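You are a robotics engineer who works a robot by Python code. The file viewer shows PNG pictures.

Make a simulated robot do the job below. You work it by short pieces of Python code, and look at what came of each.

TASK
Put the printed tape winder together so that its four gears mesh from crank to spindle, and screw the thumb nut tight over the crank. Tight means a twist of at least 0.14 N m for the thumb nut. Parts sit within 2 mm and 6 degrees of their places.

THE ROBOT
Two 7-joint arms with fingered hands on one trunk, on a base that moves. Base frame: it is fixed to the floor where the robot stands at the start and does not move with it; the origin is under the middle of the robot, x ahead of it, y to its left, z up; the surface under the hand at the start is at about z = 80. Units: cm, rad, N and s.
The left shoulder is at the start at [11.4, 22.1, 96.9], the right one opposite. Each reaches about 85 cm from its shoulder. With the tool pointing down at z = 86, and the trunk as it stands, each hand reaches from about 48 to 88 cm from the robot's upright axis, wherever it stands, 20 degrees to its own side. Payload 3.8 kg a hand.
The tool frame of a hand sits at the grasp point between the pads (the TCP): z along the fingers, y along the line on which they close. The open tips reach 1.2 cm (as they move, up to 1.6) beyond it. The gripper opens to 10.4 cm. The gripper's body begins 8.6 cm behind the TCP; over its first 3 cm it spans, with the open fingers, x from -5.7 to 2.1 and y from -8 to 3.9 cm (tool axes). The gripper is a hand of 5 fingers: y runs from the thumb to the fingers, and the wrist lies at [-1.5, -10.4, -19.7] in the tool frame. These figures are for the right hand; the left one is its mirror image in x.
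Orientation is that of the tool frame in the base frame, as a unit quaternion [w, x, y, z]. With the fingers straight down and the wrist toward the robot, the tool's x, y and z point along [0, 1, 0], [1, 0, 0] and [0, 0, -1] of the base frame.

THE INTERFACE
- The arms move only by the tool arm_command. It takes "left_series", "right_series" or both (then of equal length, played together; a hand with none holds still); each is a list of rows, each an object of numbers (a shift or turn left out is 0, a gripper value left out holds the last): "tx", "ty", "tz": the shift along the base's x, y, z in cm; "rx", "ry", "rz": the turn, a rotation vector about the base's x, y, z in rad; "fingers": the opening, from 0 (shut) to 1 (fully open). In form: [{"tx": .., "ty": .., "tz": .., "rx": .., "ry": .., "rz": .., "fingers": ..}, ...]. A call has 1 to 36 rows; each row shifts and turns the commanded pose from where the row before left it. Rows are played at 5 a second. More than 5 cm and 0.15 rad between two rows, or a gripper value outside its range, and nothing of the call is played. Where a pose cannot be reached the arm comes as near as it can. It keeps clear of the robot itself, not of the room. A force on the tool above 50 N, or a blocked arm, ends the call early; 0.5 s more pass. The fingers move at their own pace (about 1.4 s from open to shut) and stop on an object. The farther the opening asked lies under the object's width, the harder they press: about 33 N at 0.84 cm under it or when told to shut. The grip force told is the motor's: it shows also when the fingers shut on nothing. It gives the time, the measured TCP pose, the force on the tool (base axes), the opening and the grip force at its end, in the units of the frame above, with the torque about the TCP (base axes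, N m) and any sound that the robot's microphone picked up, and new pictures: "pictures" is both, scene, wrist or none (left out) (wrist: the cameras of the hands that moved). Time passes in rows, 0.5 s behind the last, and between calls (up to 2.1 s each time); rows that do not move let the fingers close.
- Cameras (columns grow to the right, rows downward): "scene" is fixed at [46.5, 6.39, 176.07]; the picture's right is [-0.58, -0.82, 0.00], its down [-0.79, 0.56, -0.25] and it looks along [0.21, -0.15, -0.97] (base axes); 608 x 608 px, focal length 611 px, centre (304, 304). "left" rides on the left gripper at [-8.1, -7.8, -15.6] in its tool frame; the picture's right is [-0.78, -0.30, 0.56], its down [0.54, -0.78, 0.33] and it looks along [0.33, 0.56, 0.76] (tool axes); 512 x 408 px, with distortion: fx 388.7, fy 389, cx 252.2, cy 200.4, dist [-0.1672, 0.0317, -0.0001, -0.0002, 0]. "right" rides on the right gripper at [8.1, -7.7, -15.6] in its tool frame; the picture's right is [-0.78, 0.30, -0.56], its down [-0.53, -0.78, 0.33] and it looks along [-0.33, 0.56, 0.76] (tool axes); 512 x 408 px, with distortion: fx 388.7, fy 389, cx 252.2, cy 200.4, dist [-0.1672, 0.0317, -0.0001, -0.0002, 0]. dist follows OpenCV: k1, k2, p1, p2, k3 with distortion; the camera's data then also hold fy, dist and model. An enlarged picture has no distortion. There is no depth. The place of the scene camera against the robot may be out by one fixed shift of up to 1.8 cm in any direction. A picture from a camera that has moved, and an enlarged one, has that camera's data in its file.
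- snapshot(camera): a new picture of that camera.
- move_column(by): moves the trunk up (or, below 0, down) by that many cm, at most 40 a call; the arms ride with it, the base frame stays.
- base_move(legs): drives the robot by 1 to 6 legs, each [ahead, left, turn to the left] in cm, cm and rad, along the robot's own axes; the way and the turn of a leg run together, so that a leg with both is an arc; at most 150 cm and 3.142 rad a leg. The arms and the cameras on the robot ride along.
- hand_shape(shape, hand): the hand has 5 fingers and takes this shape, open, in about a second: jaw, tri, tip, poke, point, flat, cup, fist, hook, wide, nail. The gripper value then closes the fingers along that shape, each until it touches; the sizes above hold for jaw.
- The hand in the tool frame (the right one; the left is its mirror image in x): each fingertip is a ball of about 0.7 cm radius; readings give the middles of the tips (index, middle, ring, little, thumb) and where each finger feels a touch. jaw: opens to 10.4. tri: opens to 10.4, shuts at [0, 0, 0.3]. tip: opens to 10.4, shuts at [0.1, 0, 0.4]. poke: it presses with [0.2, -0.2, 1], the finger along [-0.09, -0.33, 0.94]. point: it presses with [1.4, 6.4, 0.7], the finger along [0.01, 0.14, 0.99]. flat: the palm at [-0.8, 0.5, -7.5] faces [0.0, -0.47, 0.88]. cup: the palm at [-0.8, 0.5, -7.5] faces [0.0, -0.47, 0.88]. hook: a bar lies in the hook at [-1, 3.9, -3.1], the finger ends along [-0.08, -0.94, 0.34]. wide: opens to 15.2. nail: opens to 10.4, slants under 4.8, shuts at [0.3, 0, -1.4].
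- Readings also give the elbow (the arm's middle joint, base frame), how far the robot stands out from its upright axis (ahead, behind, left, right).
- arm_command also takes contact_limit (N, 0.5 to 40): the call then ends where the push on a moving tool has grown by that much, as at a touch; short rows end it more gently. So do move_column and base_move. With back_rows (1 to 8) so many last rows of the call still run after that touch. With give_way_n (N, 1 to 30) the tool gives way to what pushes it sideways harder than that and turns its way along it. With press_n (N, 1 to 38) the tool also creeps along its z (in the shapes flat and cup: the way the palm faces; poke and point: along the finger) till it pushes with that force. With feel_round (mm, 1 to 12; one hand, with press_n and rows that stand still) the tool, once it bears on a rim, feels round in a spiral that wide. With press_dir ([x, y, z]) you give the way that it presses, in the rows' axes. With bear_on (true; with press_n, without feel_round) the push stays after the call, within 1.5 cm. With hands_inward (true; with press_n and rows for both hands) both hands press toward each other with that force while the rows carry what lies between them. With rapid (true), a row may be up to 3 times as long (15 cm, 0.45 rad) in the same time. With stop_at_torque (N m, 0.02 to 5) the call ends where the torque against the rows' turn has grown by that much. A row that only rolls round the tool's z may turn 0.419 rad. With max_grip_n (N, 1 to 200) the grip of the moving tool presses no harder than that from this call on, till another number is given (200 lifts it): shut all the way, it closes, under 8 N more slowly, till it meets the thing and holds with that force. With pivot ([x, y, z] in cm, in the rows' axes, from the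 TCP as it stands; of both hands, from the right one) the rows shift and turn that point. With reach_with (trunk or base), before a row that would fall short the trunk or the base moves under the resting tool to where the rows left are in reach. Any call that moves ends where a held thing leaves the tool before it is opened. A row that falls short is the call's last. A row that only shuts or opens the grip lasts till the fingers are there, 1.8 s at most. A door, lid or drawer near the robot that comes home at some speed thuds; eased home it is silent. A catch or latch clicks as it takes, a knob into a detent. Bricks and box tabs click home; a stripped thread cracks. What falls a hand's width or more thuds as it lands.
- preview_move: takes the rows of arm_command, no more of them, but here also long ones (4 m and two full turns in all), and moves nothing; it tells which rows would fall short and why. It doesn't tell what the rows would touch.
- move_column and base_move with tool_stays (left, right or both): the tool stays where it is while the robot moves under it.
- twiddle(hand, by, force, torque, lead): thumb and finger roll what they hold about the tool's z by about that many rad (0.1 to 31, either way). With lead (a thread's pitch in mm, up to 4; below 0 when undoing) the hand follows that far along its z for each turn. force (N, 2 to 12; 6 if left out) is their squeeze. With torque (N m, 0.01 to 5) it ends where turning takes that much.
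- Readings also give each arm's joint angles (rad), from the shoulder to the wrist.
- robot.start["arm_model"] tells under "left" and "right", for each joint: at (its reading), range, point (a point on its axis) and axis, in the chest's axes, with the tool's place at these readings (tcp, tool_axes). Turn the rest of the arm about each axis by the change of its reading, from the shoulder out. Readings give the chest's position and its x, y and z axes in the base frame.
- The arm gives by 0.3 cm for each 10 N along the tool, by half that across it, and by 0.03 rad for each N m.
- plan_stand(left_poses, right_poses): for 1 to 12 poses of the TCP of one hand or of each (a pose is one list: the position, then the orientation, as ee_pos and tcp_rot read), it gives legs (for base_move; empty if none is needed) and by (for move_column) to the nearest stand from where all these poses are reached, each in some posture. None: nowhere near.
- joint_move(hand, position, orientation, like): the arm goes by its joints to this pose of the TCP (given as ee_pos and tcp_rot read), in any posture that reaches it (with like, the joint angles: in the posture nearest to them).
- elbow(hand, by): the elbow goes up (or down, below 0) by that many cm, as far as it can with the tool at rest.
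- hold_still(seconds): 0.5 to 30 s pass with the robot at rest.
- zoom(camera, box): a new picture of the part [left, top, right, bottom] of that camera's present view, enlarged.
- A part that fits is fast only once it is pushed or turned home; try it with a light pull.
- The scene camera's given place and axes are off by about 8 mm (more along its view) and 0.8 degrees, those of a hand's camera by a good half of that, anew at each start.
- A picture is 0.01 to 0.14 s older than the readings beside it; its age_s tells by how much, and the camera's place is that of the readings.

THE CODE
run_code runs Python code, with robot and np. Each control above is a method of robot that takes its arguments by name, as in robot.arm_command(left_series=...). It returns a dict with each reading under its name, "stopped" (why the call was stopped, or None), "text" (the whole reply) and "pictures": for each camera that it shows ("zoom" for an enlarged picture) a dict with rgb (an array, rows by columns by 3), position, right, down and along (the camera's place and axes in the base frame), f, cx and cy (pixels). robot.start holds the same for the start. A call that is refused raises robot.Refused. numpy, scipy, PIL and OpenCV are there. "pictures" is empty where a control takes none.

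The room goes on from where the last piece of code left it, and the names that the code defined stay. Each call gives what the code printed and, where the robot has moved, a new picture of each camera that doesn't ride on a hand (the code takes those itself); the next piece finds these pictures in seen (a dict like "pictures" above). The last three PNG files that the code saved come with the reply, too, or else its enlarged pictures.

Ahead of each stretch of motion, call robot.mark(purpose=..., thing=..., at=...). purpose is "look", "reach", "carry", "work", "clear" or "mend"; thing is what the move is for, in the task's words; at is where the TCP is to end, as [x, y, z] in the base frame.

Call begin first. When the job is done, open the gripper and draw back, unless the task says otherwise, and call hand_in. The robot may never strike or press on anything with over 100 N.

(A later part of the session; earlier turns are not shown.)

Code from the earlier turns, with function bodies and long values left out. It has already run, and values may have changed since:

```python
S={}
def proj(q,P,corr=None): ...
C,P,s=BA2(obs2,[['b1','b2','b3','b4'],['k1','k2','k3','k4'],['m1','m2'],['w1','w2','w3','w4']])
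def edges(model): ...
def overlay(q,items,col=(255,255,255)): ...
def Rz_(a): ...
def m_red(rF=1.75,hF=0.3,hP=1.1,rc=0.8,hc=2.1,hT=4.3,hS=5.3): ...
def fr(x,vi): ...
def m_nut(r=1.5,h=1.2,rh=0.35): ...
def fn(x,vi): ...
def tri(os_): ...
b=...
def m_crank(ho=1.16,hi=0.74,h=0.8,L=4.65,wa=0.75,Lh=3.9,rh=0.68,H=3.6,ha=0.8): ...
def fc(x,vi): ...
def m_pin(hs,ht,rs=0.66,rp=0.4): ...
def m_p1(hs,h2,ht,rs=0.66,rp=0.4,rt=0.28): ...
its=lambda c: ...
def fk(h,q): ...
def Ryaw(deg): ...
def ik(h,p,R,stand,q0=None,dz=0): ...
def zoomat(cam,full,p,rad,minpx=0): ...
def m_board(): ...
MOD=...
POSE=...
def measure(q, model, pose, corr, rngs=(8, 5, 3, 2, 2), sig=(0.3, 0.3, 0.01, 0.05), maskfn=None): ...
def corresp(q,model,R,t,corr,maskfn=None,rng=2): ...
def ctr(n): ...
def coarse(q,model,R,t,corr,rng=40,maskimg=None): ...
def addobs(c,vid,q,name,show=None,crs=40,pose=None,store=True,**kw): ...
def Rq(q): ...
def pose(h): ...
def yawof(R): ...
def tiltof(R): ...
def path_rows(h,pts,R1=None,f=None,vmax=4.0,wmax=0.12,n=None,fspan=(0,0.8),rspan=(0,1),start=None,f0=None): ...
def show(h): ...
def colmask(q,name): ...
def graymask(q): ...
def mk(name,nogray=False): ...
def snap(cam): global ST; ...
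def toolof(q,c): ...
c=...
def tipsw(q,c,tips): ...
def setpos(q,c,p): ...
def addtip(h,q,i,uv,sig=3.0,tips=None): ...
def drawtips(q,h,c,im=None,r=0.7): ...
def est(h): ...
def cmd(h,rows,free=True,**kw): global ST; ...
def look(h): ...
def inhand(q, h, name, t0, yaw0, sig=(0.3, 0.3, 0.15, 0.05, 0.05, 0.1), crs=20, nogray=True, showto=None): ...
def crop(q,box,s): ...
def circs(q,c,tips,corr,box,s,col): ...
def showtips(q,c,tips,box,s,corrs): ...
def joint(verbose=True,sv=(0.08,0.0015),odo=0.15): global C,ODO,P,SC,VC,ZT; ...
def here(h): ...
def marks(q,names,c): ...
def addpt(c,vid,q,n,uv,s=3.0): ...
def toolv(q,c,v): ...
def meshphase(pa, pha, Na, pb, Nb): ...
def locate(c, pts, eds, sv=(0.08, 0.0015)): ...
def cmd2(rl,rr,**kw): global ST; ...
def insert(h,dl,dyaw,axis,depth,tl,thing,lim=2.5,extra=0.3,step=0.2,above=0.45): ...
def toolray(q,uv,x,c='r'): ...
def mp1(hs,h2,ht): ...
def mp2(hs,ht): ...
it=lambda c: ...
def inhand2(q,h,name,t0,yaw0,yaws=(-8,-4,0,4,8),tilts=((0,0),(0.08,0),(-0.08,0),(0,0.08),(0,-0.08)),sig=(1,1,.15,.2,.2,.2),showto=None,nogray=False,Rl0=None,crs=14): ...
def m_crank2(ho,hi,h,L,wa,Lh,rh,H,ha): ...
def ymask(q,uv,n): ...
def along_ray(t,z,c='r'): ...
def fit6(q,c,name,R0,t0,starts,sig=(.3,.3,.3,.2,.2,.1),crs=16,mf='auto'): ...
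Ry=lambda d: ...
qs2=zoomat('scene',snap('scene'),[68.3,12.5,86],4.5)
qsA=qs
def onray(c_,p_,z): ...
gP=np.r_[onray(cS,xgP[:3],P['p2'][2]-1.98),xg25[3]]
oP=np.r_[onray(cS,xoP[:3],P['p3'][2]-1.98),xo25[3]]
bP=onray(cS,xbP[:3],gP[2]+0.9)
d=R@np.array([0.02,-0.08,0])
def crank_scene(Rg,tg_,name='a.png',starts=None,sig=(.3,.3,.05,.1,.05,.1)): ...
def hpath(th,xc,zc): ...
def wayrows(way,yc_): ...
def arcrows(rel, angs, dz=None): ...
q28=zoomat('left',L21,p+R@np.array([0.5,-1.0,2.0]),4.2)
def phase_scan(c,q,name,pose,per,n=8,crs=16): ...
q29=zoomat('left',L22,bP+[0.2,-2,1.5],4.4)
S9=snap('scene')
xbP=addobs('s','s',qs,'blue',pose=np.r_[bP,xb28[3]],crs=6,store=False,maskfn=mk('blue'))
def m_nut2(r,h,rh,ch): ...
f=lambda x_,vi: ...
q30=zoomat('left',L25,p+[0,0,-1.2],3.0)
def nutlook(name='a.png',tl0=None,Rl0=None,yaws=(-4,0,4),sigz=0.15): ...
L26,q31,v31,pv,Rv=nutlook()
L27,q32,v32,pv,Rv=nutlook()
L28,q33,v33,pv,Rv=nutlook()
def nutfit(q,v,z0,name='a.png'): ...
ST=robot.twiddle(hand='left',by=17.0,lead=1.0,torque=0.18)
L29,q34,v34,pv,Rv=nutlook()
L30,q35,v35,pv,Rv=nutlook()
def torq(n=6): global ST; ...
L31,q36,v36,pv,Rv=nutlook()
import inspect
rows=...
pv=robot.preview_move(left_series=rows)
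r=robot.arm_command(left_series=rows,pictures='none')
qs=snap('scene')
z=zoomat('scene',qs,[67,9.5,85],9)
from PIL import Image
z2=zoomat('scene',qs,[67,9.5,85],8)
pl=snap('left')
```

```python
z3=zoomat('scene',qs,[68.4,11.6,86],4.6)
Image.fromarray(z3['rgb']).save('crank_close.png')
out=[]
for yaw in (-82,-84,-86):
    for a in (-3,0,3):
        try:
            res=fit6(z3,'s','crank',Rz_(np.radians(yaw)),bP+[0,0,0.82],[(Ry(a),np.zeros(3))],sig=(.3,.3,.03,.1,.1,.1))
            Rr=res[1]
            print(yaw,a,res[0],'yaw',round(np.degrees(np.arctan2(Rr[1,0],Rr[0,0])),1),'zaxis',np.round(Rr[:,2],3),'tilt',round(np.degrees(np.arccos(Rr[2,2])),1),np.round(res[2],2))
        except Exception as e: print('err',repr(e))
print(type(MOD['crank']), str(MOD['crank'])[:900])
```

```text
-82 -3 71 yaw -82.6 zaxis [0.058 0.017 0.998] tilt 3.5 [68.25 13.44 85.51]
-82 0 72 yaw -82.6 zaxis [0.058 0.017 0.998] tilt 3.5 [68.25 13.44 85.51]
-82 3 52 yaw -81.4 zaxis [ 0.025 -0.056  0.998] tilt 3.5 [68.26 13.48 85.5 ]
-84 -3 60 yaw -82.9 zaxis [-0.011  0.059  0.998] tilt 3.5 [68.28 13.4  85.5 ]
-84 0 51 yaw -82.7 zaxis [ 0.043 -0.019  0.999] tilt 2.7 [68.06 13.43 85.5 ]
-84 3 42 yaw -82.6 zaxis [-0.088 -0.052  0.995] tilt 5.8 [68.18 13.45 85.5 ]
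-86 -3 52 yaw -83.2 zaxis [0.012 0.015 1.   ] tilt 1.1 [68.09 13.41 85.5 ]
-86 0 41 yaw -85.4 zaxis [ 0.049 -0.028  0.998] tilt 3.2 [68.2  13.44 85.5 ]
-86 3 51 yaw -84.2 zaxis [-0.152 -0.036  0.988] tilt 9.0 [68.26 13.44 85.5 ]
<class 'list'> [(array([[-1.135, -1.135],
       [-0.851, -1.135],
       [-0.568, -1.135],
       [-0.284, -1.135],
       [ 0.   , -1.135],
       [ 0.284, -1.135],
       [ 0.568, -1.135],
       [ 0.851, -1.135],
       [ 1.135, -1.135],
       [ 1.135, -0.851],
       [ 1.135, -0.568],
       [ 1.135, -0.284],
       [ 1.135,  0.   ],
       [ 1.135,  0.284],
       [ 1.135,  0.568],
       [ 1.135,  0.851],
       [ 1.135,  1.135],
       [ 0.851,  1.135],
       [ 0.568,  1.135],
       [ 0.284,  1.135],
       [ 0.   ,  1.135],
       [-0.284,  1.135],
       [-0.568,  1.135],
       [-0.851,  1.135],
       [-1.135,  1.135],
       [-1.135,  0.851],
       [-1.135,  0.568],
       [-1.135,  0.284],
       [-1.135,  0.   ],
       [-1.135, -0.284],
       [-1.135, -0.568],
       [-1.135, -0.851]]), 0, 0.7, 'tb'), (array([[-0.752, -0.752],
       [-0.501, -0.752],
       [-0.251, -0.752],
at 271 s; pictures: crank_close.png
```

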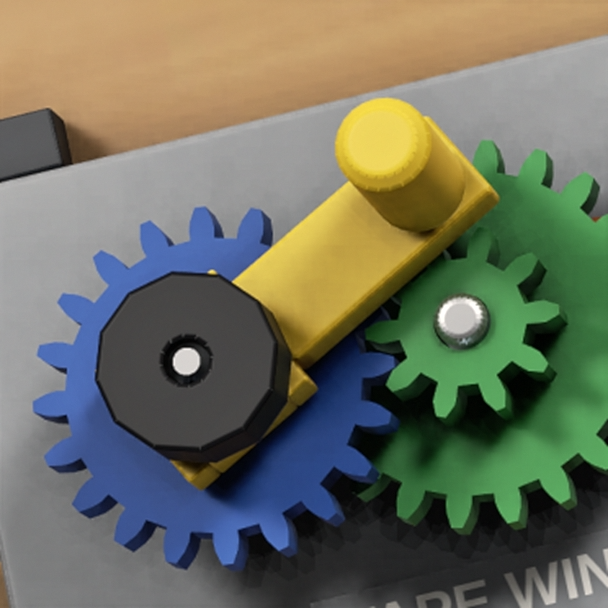

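```python
import cv2
def prj(q,X):
    d=np.atleast_2d(X)-np.array(q['position'])
    zc=d@np.array(q['along'])
    return np.c_[q['cx']+q['f']*(d@np.array(q['right']))/zc, q['cy']+q['f']*(d@np.array(q['down']))/zc]
for m in MOD['crank']:
    print(np.round(m[0].min(0),2),np.round(m[0].max(0),2),m[1:])
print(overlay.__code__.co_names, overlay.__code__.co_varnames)
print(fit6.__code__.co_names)
print(C.keys() if hasattr(C,'keys') else C)
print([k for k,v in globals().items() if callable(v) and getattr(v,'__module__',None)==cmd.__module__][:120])
```

```text
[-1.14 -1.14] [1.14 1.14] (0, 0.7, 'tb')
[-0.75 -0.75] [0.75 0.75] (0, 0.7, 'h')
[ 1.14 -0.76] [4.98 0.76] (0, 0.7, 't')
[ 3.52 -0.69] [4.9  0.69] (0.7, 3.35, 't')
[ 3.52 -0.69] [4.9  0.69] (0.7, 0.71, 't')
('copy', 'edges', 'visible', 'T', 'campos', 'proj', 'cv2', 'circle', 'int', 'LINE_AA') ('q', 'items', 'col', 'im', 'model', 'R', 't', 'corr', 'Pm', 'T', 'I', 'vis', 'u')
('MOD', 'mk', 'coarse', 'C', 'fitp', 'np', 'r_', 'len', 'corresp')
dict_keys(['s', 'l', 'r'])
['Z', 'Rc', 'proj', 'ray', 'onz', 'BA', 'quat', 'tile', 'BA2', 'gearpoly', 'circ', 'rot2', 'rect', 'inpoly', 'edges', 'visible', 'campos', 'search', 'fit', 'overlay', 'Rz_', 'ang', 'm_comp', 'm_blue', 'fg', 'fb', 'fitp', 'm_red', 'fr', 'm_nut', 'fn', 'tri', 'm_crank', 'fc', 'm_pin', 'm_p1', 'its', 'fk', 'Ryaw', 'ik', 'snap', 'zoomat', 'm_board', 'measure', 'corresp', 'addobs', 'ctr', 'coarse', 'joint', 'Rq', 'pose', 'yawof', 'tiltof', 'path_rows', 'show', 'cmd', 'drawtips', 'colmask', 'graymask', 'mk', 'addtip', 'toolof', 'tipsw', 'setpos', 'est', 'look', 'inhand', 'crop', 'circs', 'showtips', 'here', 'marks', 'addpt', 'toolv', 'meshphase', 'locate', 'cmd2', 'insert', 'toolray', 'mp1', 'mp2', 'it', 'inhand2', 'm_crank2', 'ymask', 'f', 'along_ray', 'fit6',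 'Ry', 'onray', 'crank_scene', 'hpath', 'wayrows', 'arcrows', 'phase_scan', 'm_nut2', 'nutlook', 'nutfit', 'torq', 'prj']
at 271 s; pictures: none, as the robot has not moved
```

```python
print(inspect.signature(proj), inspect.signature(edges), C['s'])
ims=[]
for yaw in (-82.6,):
    im=overlay(z3,[(MOD['crank'],Rz_(np.radians(yaw)),np.array([68.25,13.44,85.50]),C['s'])],col=(255,0,0))
    Image.fromarray(np.asarray(im)).resize((1216,1216)).save('ov.png')
```

```text
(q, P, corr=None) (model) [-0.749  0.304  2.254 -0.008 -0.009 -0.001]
at 271 s; pictures: ov.png
```

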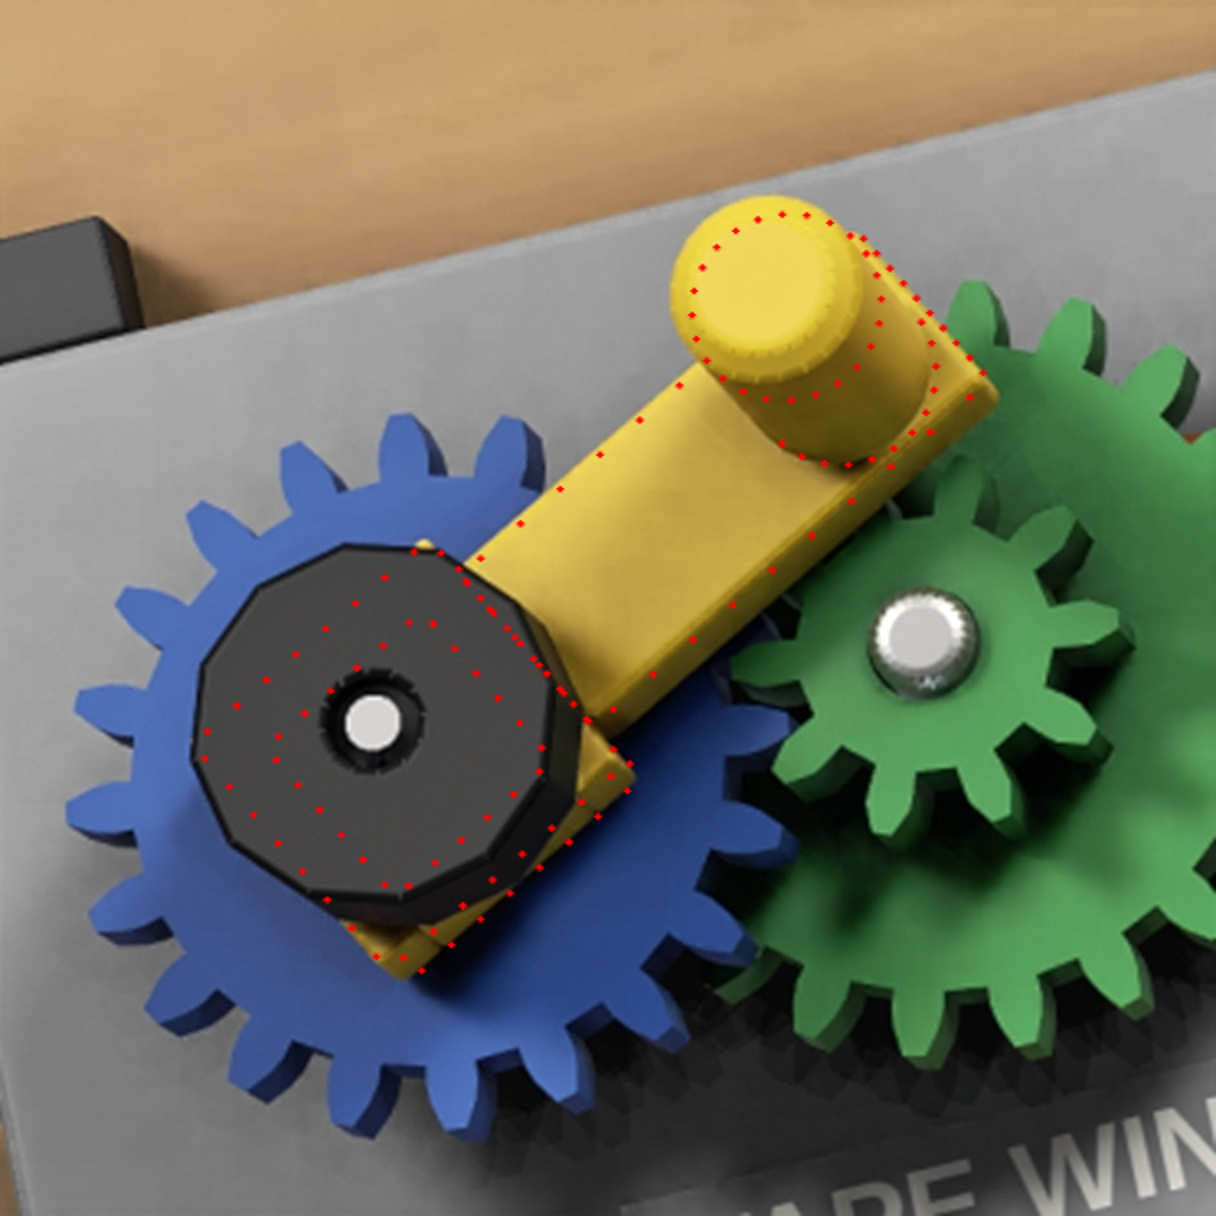

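```python
def findpics():
    out=[]
    def rec(name,v,d):
        if isinstance(v,dict):
            if 'rgb' in v and 'position' in v:
                out.append((name,v)); return
            if d<3:
                for k,w in list(v.items()): rec(f'{name}[{k!r}]',w,d+1)
        elif isinstance(v,(list,tuple)) and d<3 and len(v)<400:
            for i,w in enumerate(v): rec(f'{name}[{i}]',w,d+1)
    for k,v in list(globals().items()):
        if k.startswith('__') or k in('out',): continue
        rec(k,v,0)
    return out
pp=findpics(); seenid=set()
for n,v in pp:
    if id(v['rgb']) in seenid: continue
    seenid.add(id(v['rgb']))
    print(n,v['rgb'].shape,np.round(v['position'],1),round(v['f']))
```

```text
seen['scene'] (608, 608, 3) [ 46.5   6.4 176.1] 611
z1['pictures']['zoom'] (608, 608, 3) [ 46.5   6.4 176.1] 1768
z2 (608, 608, 3) [ 46.5   6.4 176.1] 3470
z3 (608, 608, 3) [ 46.5   6.4 176.1] 5988
z (608, 608, 3) [ 46.5   6.4 176.1] 3120
q (410, 512, 3) [ 63.4   4.3 106.1] 998
S['pinsA'] (608, 608, 3) [ 46.5   6.4 176.1] 4641
S['pinsB'] (608, 608, 3) [ 46.5   6.4 176.1] 4641
S['red'] (608, 608, 3) [ 46.5   6.4 176.1] 6188
S['orange'] (608, 608, 3) [ 46.5   6.4 176.1] 6188
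S['green'] (608, 608, 3) [ 46.5   6.4 176.1] 6188
S['blue'] (608, 608, 3) [ 46.5   6.4 176.1] 6188
S['crank'] (608, 608, 3) [ 46.5   6.4 176.1] 6188
S['nut'] (608, 608, 3) [ 46.5   6.4 176.1] 6188
S['bR'] (608, 608, 3) [ 46.5   6.4 176.1] 4125
S['bL'] (608, 608, 3) [ 46.5   6.4 176.1] 3908
S['matR'] (608, 608, 3) [ 46.5   6.4 176.1] 1428
L0 (408, 512, 3) [ 46.6  14.7 129.1] 389
R0 (408, 512, 3) [ 34.4 -13.6 129.9] 389
Lz['pins'] (410, 512, 3) [ 46.6  14.8 129. ] 1242
Lz['red'] (410, 512, 3) [ 46.6  14.7 129.1] 1718
Lz['nut'] (410, 512, 3) [ 46.6  14.8 129. ] 2627
Lz['p12'] (410, 512, 3) [ 46.6  14.8 129. ] 2946
Lz['p34'] (410, 512, 3) [ 46.6  14.8 129. ] 3074
Lz['board'] (410, 512, 3) [ 46.6  14.8 129. ] 1134
Lz['orange'] (410, 512, 3) [ 46.6  14.8 129. ] 3458
Lz['red2'] (410, 512, 3) [ 46.6  14.8 129. ] 3575
Rz['pins'] (410, 512, 3) [ 34.4 -13.6 129.9] 993
Rz['green'] (410, 512, 3) [ 34.4 -13.6 129.9] 2363
Rz['crank'] (410, 512, 3) [ 34.4 -13.6 129.9] 1612
Rz['p34'] (410, 512, 3) [ 34.4 -13.6 129.9] 2340
Rz['board'] (410, 512, 3) [ 34.4 -13.6 129.9] 1607
Rz['mat'] (410, 512, 3) [ 34.4 -13.6 129.9] 839
Rz['blue'] (410, 512, 3) [ 34.4 -13.6 129.9] 3479
Rz['crank2'] (410, 512, 3) [ 34.4 -13.6 129.9] 3423
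L1 (408, 512, 3) [ 56.5  21.8 128.9] 389
R1 (408, 512, 3) [ 44.2  -6.8 129.9] 389
EO[12][2] (410, 512, 3) [ 56.5  21.8 129. ] 2966
EO[13][2] (410, 512, 3) [ 56.5  21.8 129. ] 2449
EO[14][2] (410, 512, 3) [ 56.5  21.8 129. ] 3065
EO[15][2] (410, 512, 3) [ 44.3  -6.6 129.9] 2801
EO[16][2] (410, 512, 3) [ 44.3  -6.6 129.9] 3240
EO[17][2] (410, 512, 3) [ 44.3  -6.6 129.9] 2801
EO[18][2] (410, 512, 3) [ 71.8  10.2 103.7] 1146
EO[19][2] (410, 512, 3) [ 71.8  10.2 103.7] 1031
EO[20][2] (410, 512, 3) [70.4  3.4 99.4] 989
EO[21][2] (410, 512, 3) [70.3  3.6 99.4] 1115
EO[22][2] (410, 512, 3) [ 55.9  -2.4 105.3] 1465
EO[23][2] (410, 512, 3) [ 78.3  14.3 100.6] 1038
EO[24][2] (410, 512, 3) [ 69.6  -2.8 101.1] 775
EO[25][2] (410, 512, 3) [ 59.7  14.3 103.4] 1356
PO[47][2] (410, 512, 3) [ 71.8  10.2 103.7] 999
L2 (408, 512, 3) [ 71.9  10.  103.6] 389
S2 (608, 608, 3) [ 46.5   6.4 176.1] 611
qs (608, 608, 3) [ 46.5   6.4 176.1] 611
L2b (408, 512, 3) [ 71.9  10.  103.6] 389
qb (410, 512, 3) [ 61.1   4.9 105.8] 1177
L3 (408, 512, 3) [70.4  3.4 99.5] 389
L4 (408, 512, 3) [70.5  3.5 99.3] 389
q4 (410, 512, 3) [70.5  3.5 99.3] 976
L5 (408, 512, 3) [70.5  3.5 99.3] 389
R2 (408, 512, 3) [ 44.2  -6.8 129.9] 389
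qr (410, 512, 3) [ 61.1   4.9 105.8] 1062
S3 (608, 608, 3) [ 46.5   6.4 176.1] 611
qri (410, 512, 3) [ 44.2  -6.8 129.9] 2631
qrt (410, 512, 3) [ 44.2  -6.8 129.9] 2302
R5 (408, 512, 3) [69.5 -2.9 96.8] 389
L6 (408, 512, 3) [ 70.5   3.  100.2] 389
q6 (410, 512, 3) [ 70.5   3.  100.2] 974
L7 (408, 512, 3) [ 70.4   2.9 100.2] 389
q7 (410, 512, 3) [ 70.4   2.9 100.2] 974
L8 (408, 512, 3) [ 56.   -2.4 105.4] 389
q8 (410, 512, 3) [ 55.9  -2.4 105.3] 946
qa (410, 512, 3) [ 55.9  -2.4 105.3] 3538
qb2 (410, 512, 3) [ 57.8  17.4 101.7] 2027
qc (410, 512, 3) [ 55.9  -2.4 105.3] 4694
qd (410, 512, 3) [ 55.9  -2.4 105.3] 3690
qg (410, 512, 3) [ 63.4   4.3 106.1] 1047
L9 (408, 512, 3) [ 54.6  -2.9 101.3] 389
q9 (410, 512, 3) [ 54.6  -2.9 101.3] 946
L10 (408, 512, 3) [ 78.5  14.2 100.7] 389
S4 (608, 608, 3) [ 46.5   6.4 176.1] 611
L11 (408, 512, 3) [78.3 14.3 98.6] 389
q11 (410, 512, 3) [78.3 14.3 98.6] 1074
L12 (408, 512, 3) [78.1 14.3 98.8] 389
q12 (410, 512, 3) [78.1 14.3 98.8] 1074
L13 (408, 512, 3) [78.1 14.2 99.9] 389
q13 (410, 512, 3) [78.1 14.2 99.9] 1074
L14 (408, 512, 3) [ 57.2   2.3 104.3] 389
q14 (410, 512, 3) [ 57.    2.3 104.3] 899
qp (410, 512, 3) [ 59.7  14.3 103.4] 4089
qpo (410, 512, 3) [ 57.    2.3 104.3] 2401
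L15 (408, 512, 3) [ 55.4   1.1 100.4] 389
q15 (410, 512, 3) [ 55.4   1.1 100.4] 899
R3 (408, 512, 3) [ 69.7  -2.9 100.8] 389
S5 (608, 608, 3) [ 46.5   6.4 176.1] 611
R4 (408, 512, 3) [69.6 -2.8 96.8] 389
R6 (408, 512, 3) [ 59.7  14.4 103.1] 389
q16 (410, 512, 3) [ 59.7  14.3 103.4] 764
qp1 (410, 512, 3) [ 63.4   4.3 106.1] 4034
qb1 (410, 512, 3) [ 69.1  -5.2 103.7] 3411
qn (410, 512, 3) [ 56.2  18.7 101.2] 1565
R7 (408, 512, 3) [57.6 15.6 99.2] 389
q17 (410, 512, 3) [57.6 15.6 99.2] 761
R8 (408, 512, 3) [ 70.2 -14.8  99.7] 389
qR8 (410, 512, 3) [ 70.2 -14.7  99.8] 824
S6 (608, 608, 3) [ 46.5   6.4 176.1] 611
R9 (408, 512, 3) [ 70.4 -14.6  96.8] 389
qf (410, 512, 3) [ 70.4 -14.6  96.8] 1590
R10 (408, 512, 3) [ 60.3  16.  104.9] 389
q18 (410, 512, 3) [ 60.3  16.  105. ] 761
R11 (408, 512, 3) [ 57.7  17.4 101.7] 389
q19 (410, 512, 3) [ 57.8  17.4 101.7] 761
R12 (408, 512, 3) [ 57.9  16.3 100.3] 389
q20 (410, 512, 3) [ 57.9  16.3 100.3] 761
R13 (408, 512, 3) [83.6 -4.1 97.1] 389
qR13 (410, 512, 3) [83.6 -3.9 97.1] 821
S7 (608, 608, 3) [ 46.5   6.4 176.1] 611
R14 (408, 512, 3) [83.7 -4.  94.2] 389
R15 (408, 512, 3) [83.6 -3.9 94.1] 389
R16 (408, 512, 3) [83.6 -3.9 95.7] 389
R17 (408, 512, 3) [ 56.3  18.8 101.1] 389
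q21 (410, 512, 3) [ 56.2  18.7 101.2] 849
R18 (408, 512, 3) [56.4 19.  99.4] 389
q22 (410, 512, 3) [56.4 19.  99.4] 958
qz (410, 512, 3) [56.3 19.2 99. ] 1581
qq (410, 512, 3) [56.4 19.  99.4] 2108
R19 (408, 512, 3) [56.3 19.2 99. ] 389
q23 (410, 512, 3) [56.3 19.2 99. ] 958
R20 (408, 512, 3) [57.1 17.4 99.4] 389
q24 (410, 512, 3) [57.1 17.4 99.4] 959
L16 (408, 512, 3) [ 68.1  17.6 101. ] 389
qL16 (410, 512, 3) [ 68.2  17.7 100.7] 1185
S8 (608, 608, 3) [ 46.5   6.4 176.1] 611
R21 (408, 512, 3) [ 53.5 -14.6 115.4] 389
L17 (408, 512, 3) [ 68.9  -5.2 103.9] 389
q25 (410, 512, 3) [ 69.1  -5.2 103.7] 973
qpp (410, 512, 3) [ 69.1  -5.2 103.7] 4194
qp3 (410, 512, 3) [ 69.1  -5.2 103.7] 3487
qs2 (608, 608, 3) [ 46.5   6.4 176.1] 6086
qsA (608, 608, 3) [ 46.5   6.4 176.1] 5712
L18 (408, 512, 3) [ 68.9  -4.4 101.6] 389
q26 (410, 512, 3) [ 68.9  -4.4 101.6] 1028
L19 (408, 512, 3) [ 67.1  -1.4 103.9] 389
L20 (408, 512, 3) [ 65.2   2.8 106. ] 389
q27 (410, 512, 3) [ 65.2   2.8 105.9] 919
L21 (408, 512, 3) [ 61.    4.8 106.1] 389
q28 (410, 512, 3) [ 61.1   4.9 105.8] 919
L22 (408, 512, 3) [ 61.4   4.2 109.8] 389
q29 (410, 512, 3) [ 61.4   4.3 109.7] 1087
L23 (408, 512, 3) [ 68.2  17.7 100. ] 389
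qL23 (410, 512, 3) [ 68.2  17.7 100. ] 1208
S9 (608, 608, 3) [ 46.5   6.4 176.1] 611
L24 (408, 512, 3) [68.3 17.6 98.3] 389
L25 (408, 512, 3) [ 63.4   4.3 106.2] 389
q30 (410, 512, 3) [ 63.4   4.3 106.1] 1318
L26 (408, 512, 3) [ 62.9   3.5 103.8] 389
q31 (410, 512, 3) [ 62.9   3.5 103.8] 1318
L27 (408, 512, 3) [ 62.8   3.4 103.7] 389
q32 (410, 512, 3) [ 62.8   3.4 103.7] 1318
L28 (408, 512, 3) [ 62.8   3.4 103.4] 389
q33 (410, 512, 3) [ 62.8   3.4 103.4] 1307
L29 (408, 512, 3) [ 56.9  16.6 104.4] 389
q34 (410, 512, 3) [ 56.9  16.6 104.4] 1307
L30 (408, 512, 3) [ 65.1   2.7 104.7] 389
q35 (410, 512, 3) [ 65.1   2.7 104.7] 1307
L31 (408, 512, 3) [ 63.    3.4 102.9] 389
q36 (410, 512, 3) [ 63.    3.4 102.9] 1318
pl (408, 512, 3) [ 60.7  21.8 115.6] 389
at 271 s; pictures: none, as the robot has not moved
```

```python
print({k:np.round(v,3) for k,v in P.items()})
pc=P['crank']
def ov(q,R,t): return np.asarray(overlay(q,[(MOD['crank'],R,np.array(t),C['s'])],col=(255,0,0)))
a=ov(S['crank'],Rz_(pc[3]),pc[:3])
b=ov(qs2,Rz_(np.radians(-83.5)),[68.25,13.44,85.5])
c=ov(qsA,Rz_(np.radians(-83.5)),[68.25,13.44,85.5])
d=ov(z3,Rz_(np.radians(-82.6)),[68.25,13.44,85.5])
Image.fromarray(np.vstack([np.hstack([a,b]),np.hstack([c,d])])).save('cmp.png')
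```

```text
{'b1': array([73.932, 15.742, 82.441]), 'b2': array([65.61 , 18.918, 82.44 ]), 'b3': array([56.371, -5.327, 82.44 ]), 'b4': array([64.704, -8.463, 82.441]), 'blue': array([ 75.432, -25.319,  81.588]), 'green': array([80.136, -8.595, 81.816]), 'handle': array([ 80.625, -20.733,  83.509]), 'k1': array([75.299, 16.377, 82.213]), 'k2': array([64.984, 20.302, 82.213]), 'k3': array([55.04 , -5.919, 82.213]), 'k4': array([65.328, -9.843, 82.213]), 'm1': array([ 81.052, -31.777,  81.037]), 'm2': array([ 45.642, -18.265,  81.088]), 'nut': array([73.571, 28.676, 81.15 ]), 'orange': array([85.917, 23.859, 81.739]), 'p1': array([68.246, 13.453, 87.608]), 'p2': array([66.93 ,  9.899, 85.761]), 'p3': array([65.503,  6.12 , 84.899]), 'p4': array([64.223,  2.818, 84.522]), 'post': array([62.732, -1.143, 87.719]), 'red': array([79.67 , 18.552, 85.209]), 'w1': array([59.289, -1.94 , 86.684]), 'w2': array([58.978, -2.627, 86.684]), 'w3': array([64.472, -4.736, 86.686]), 'w4': array([64.758, -4.03 , 86.683])}
Traceback (most recent call last):
  File "code104", line 2, in <module>
    pc=P['crank']
       ~^^^^^^^^^
KeyError: 'crank'
at 271 s; pictures: none, as the robot has not moved
```

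```python
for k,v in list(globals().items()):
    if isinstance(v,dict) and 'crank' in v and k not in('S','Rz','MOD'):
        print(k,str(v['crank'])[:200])
def ov(q,R,t): return np.asarray(overlay(q,[(MOD['crank'],R,np.array(t),C['s'])],col=(255,0,0)))
b=ov(qs2,Rz_(np.radians(-83.5)),[68.25,13.44,85.5])
c=ov(qsA,Rz_(np.radians(-83.5)),[68.25,13.44,85.5])
d=ov(z3,Rz_(np.radians(-82.6)),[68.25,13.44,85.5])
Image.fromarray(np.vstack([np.hstack([S['crank']['rgb'],b]),np.hstack([c,d])])).save('cmp.png')
```

```text
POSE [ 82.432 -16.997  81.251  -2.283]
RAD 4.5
at 271 s; pictures: cmp.png
```

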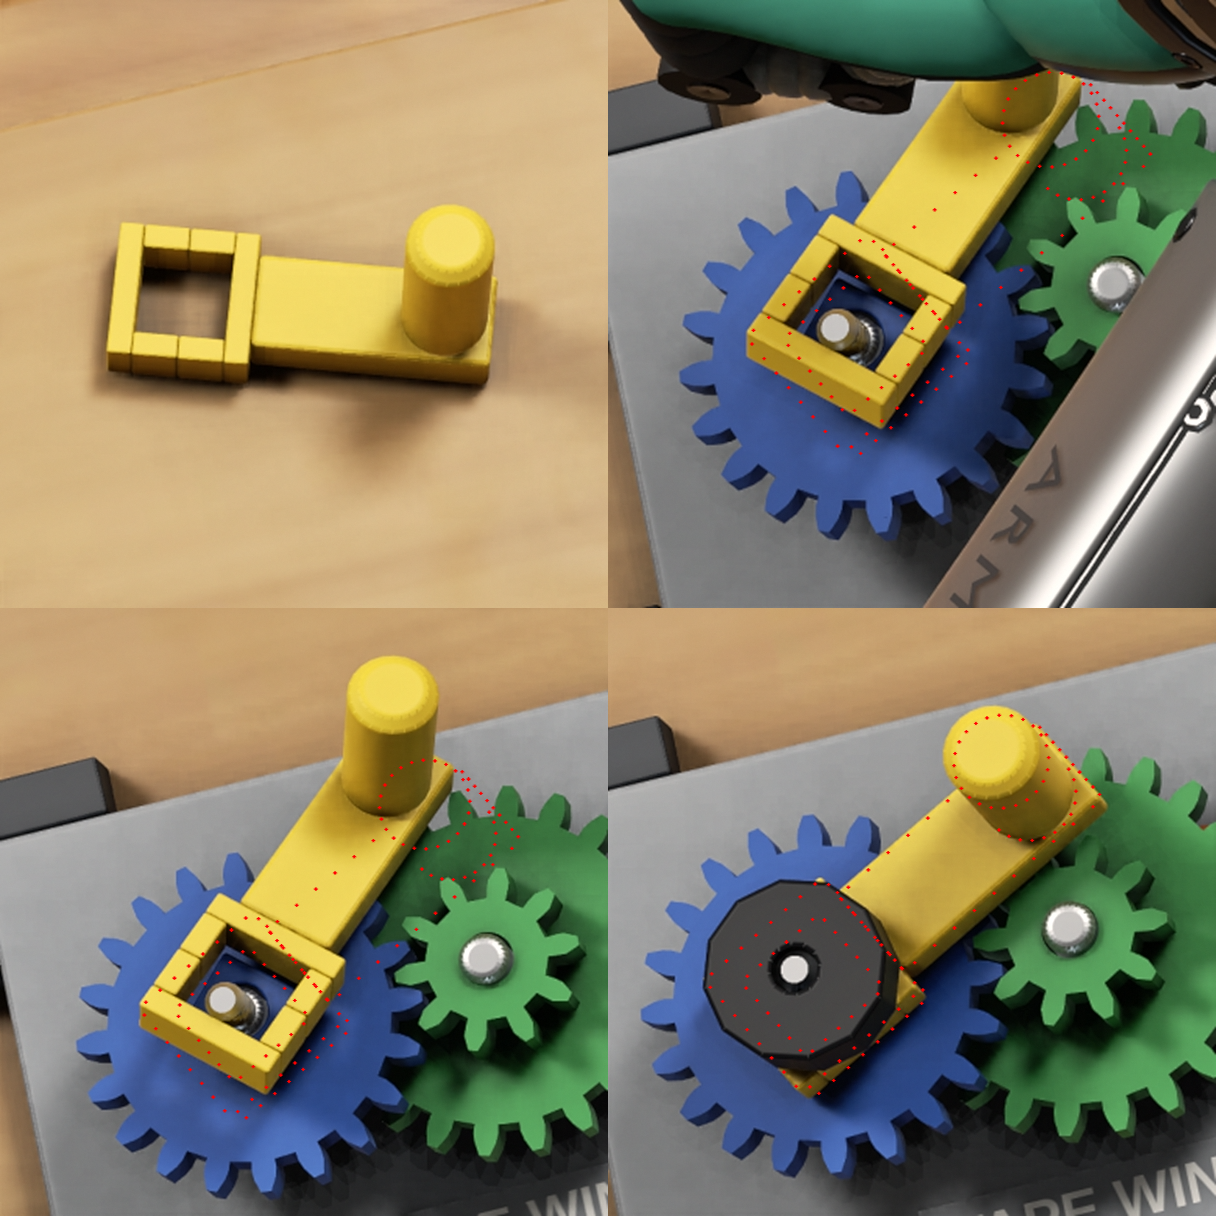

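```python
pc=POSE['crank']
a=ov(S['crank'],Rz_(pc[3]),pc[:3])
s9=np.asarray(Image.fromarray(S9['rgb'][300:410,140:250]).resize((608,608),Image.LANCZOS))
Image.fromarray(np.hstack([a,d,s9])).save('cmp.png')
def ovl(q,R,t): return np.asarray(overlay(q,[(MOD['crank'],R,np.array(t),C['l'])],col=(255,0,0)))
ims=[ovl(q,Rz_(np.radians(-83.5)),[68.25,13.44,85.5]) for q in (q29,q30,q33,q34,q35,q36)]
Image.fromarray(np.vstack([np.hstack(ims[:3]),np.hstack(ims[3:])])).save('cmp2.png')
```

```text
at 271 s; pictures: cmp.png, cmp2.png
```

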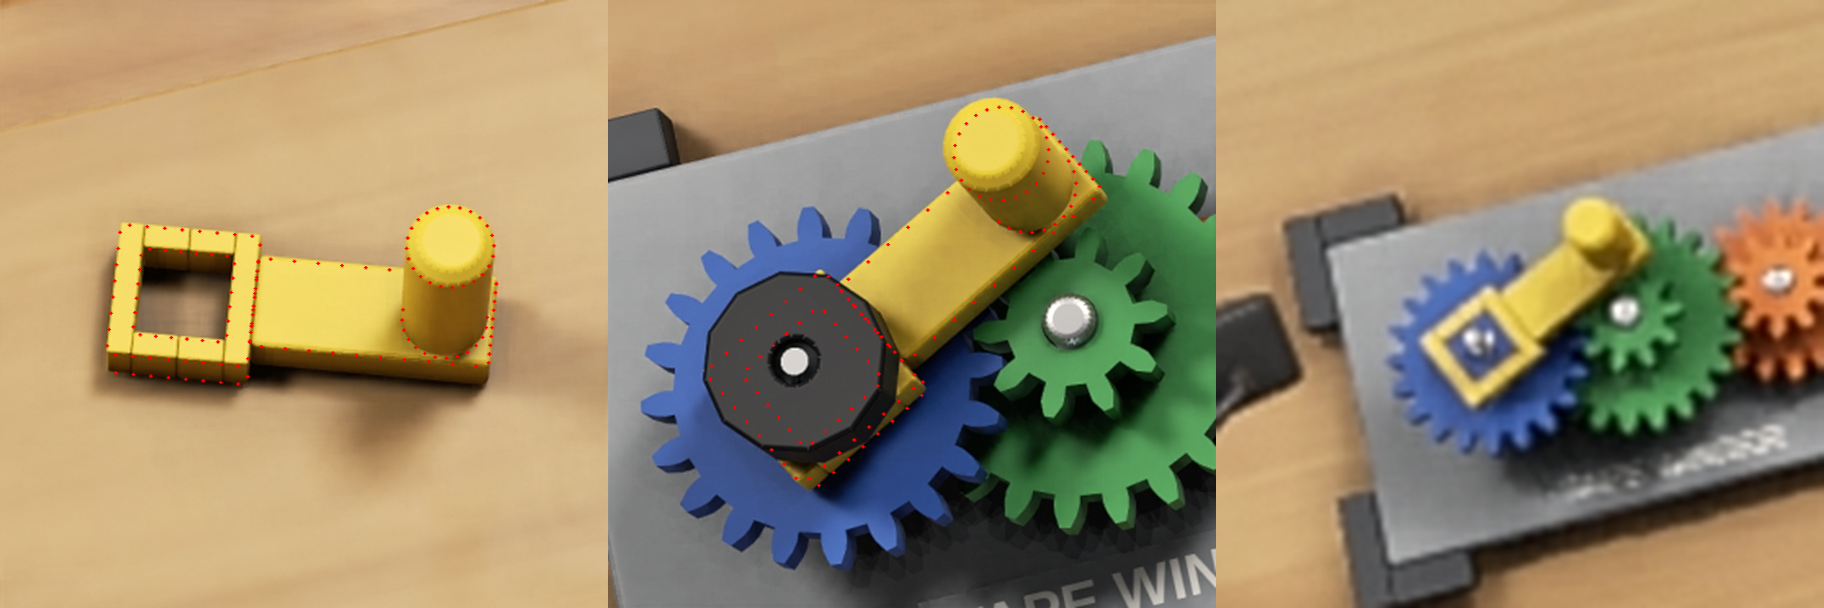

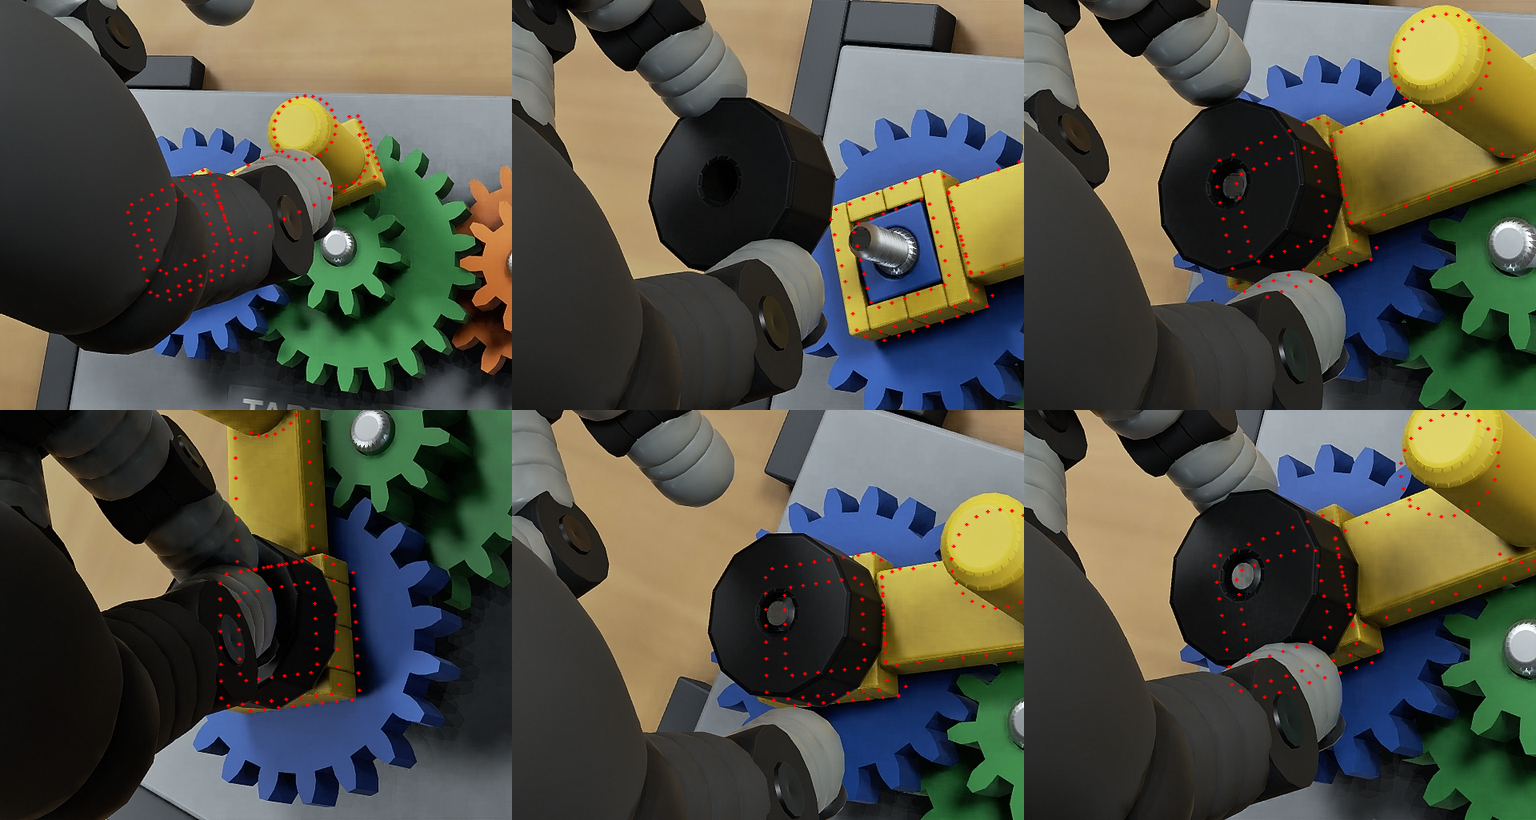

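```python
for nme in ('blue','green'):
    for m in MOD[nme]:
        print(nme,round(float(np.hypot(*m[0].T).max()),2),m[1:])
from scipy.spatial.transform import Rotation as Rot
def rep(tag,res):
    Rr=res[1]; yaw=np.degrees(np.arctan2(Rr[1,0],Rr[0,0]))
    print(tag,res[0],'yaw %.1f pitch(arm up) %.1f roll(+x side down) %.1f'%(yaw,np.degrees(np.arcsin(Rr[2,0])),-np.degrees(np.arcsin(Rr[2,1]))),np.round(res[2],2))
starts=[(Rot.from_rotvec([np.radians(a),np.radians(b),0]).as_matrix(),np.zeros(3)) for a in(-3,0,3) for b in (-2,0,2)]
for tag,q in (('q28',q28),('q29',q29),('q30',q30),('q31',q31),('q32',q32),('q33',q33),('q35',q35),('q36',q36)):
    try:
        rep(tag,fit6(q,'l','crank',Rz_(np.radians(-83.5)),np.array([68.25,13.44,85.5]),starts,sig=(.15,.15,.15,.1,.1,.1)))
    except Exception as e: print(tag,'err',repr(e))
rep('z3',fit6(z3,'s','crank',Rz_(np.radians(-83)),np.array([68.25,13.44,85.55]),starts,sig=(.15,.15,.03,.1,.1,.1)))
Image.fromarray(np.hstack([q30['rgb'],q36['rgb']])).resize((2048,820),Image.LANCZOS).save('cmp.png')
```

```text
blue 2.71 (np.float64(0.0), np.float64(0.7879457996999157), 'tb')
blue 0.95 (np.float64(0.7879457996999157), np.float64(1.6251382118810762), 'tb')
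blue 0.43 (np.float64(0.0), np.float64(1.6251382118810762), 'h')
green 2.96 (np.float64(0.0), np.float64(0.7879457996999157), 'tb')
green 1.46 (np.float64(0.7879457996999157), np.float64(1.7728780493248104), 't')
green 0.42 (np.float64(0.0), np.float64(1.7728780493248104), 'h')
q28 37 yaw -85.0 pitch(arm up) 4.7 roll(+x side down) 1.5 [68.04 13.29 85.45]
q29 39 yaw -85.3 pitch(arm up) 3.7 roll(+x side down) 1.6 [68.24 13.32 85.48]
q30 68 yaw -85.4 pitch(arm up) 0.8 roll(+x side down) 2.5 [68.22 13.45 85.66]
q31 58 yaw -85.4 pitch(arm up) 0.7 roll(+x side down) 1.7 [68.33 13.38 85.66]
q32 59 yaw -85.3 pitch(arm up) 0.7 roll(+x side down) 1.9 [68.21 13.31 85.75]
q33 60 yaw -85.2 pitch(arm up) 1.0 roll(+x side down) 3.5 [68.23 13.36 85.66]
q35 48 yaw -82.5 pitch(arm up) 1.4 roll(+x side down) 3.2 [68.18 13.39 85.66]
q36 45 yaw -83.1 pitch(arm up) 1.3 roll(+x side down) 3.3 [68.33 13.2  85.57]
z3 74 yaw -82.6 pitch(arm up) 0.5 roll(+x side down) 3.4 [68.24 13.44 85.55]
at 271 s; pictures: none, as the robot has not moved
```

```python
for nme,ps,pin in (('blue',np.r_[68.251,13.436,84.679,-0.173],'p1'),):
    print(nme,'off pin (cm)',np.round(np.hypot(*(ps[:2]-P[pin][:2])),3))
za=zoomat('scene',qs,[66.2,8.0,85],4.6); zb=zoomat('scene',qs,[64.8,4.4,84],4.2)
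st=robot.start['pictures']['scene']['rgb']
Image.fromarray(np.vstack([np.hstack([st,qs['rgb']]),np.hstack([za['rgb'],zb['rgb']])])).save('final_check.png')
```

```text
blue off pin (cm) 0.017
at 271 s; pictures: final_check.png
```

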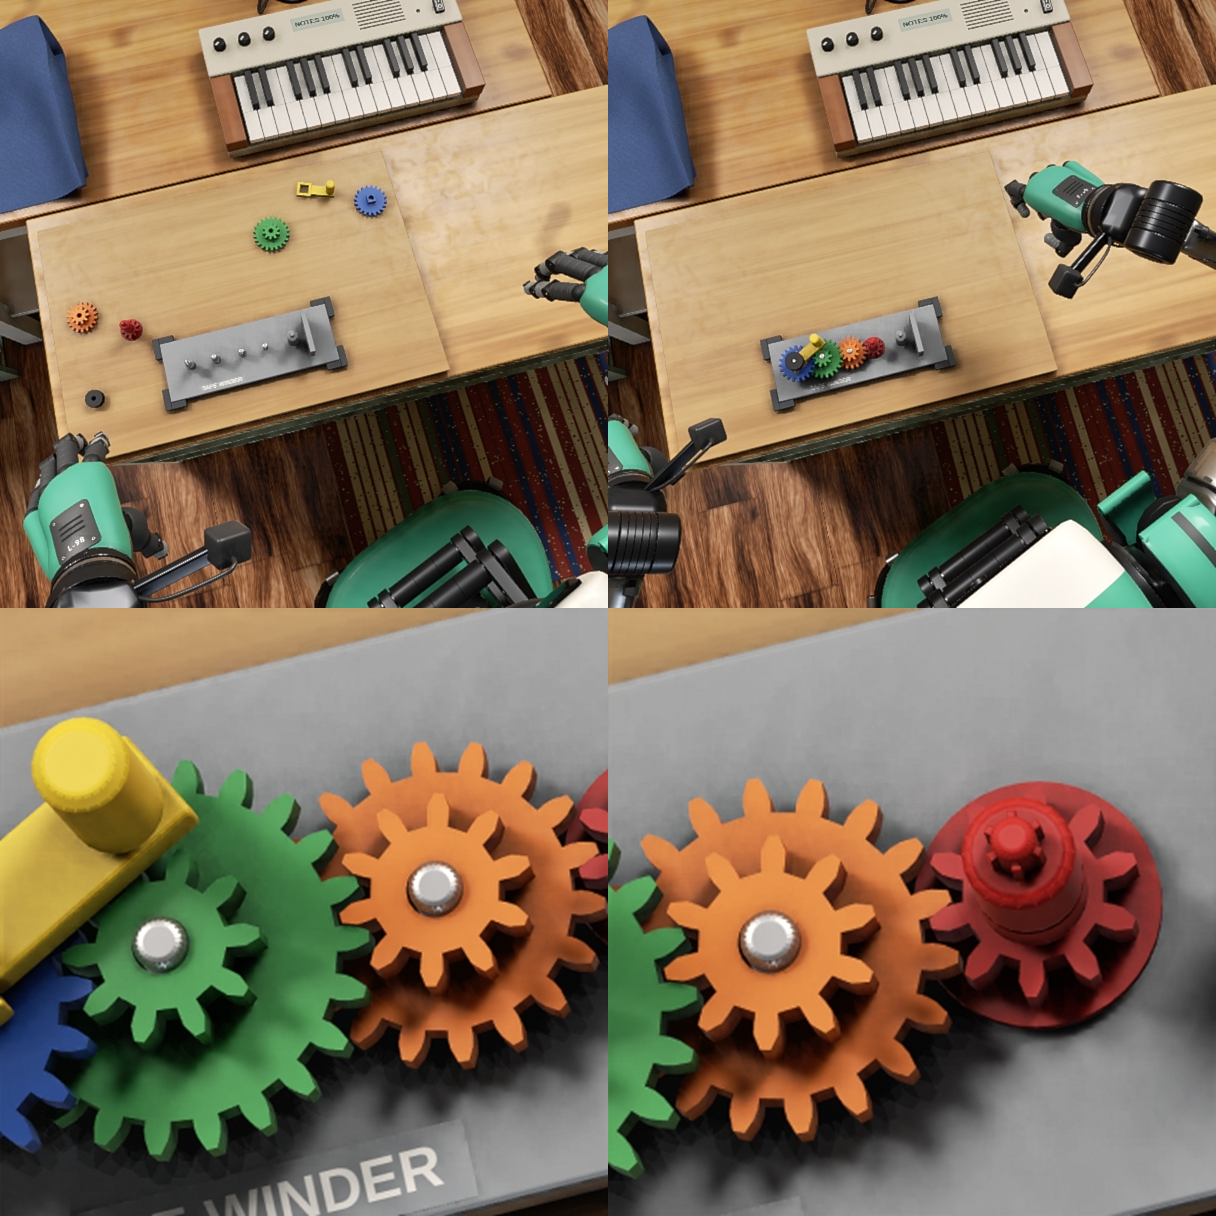

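Request:
hand_in()

```text
Handed in.
```

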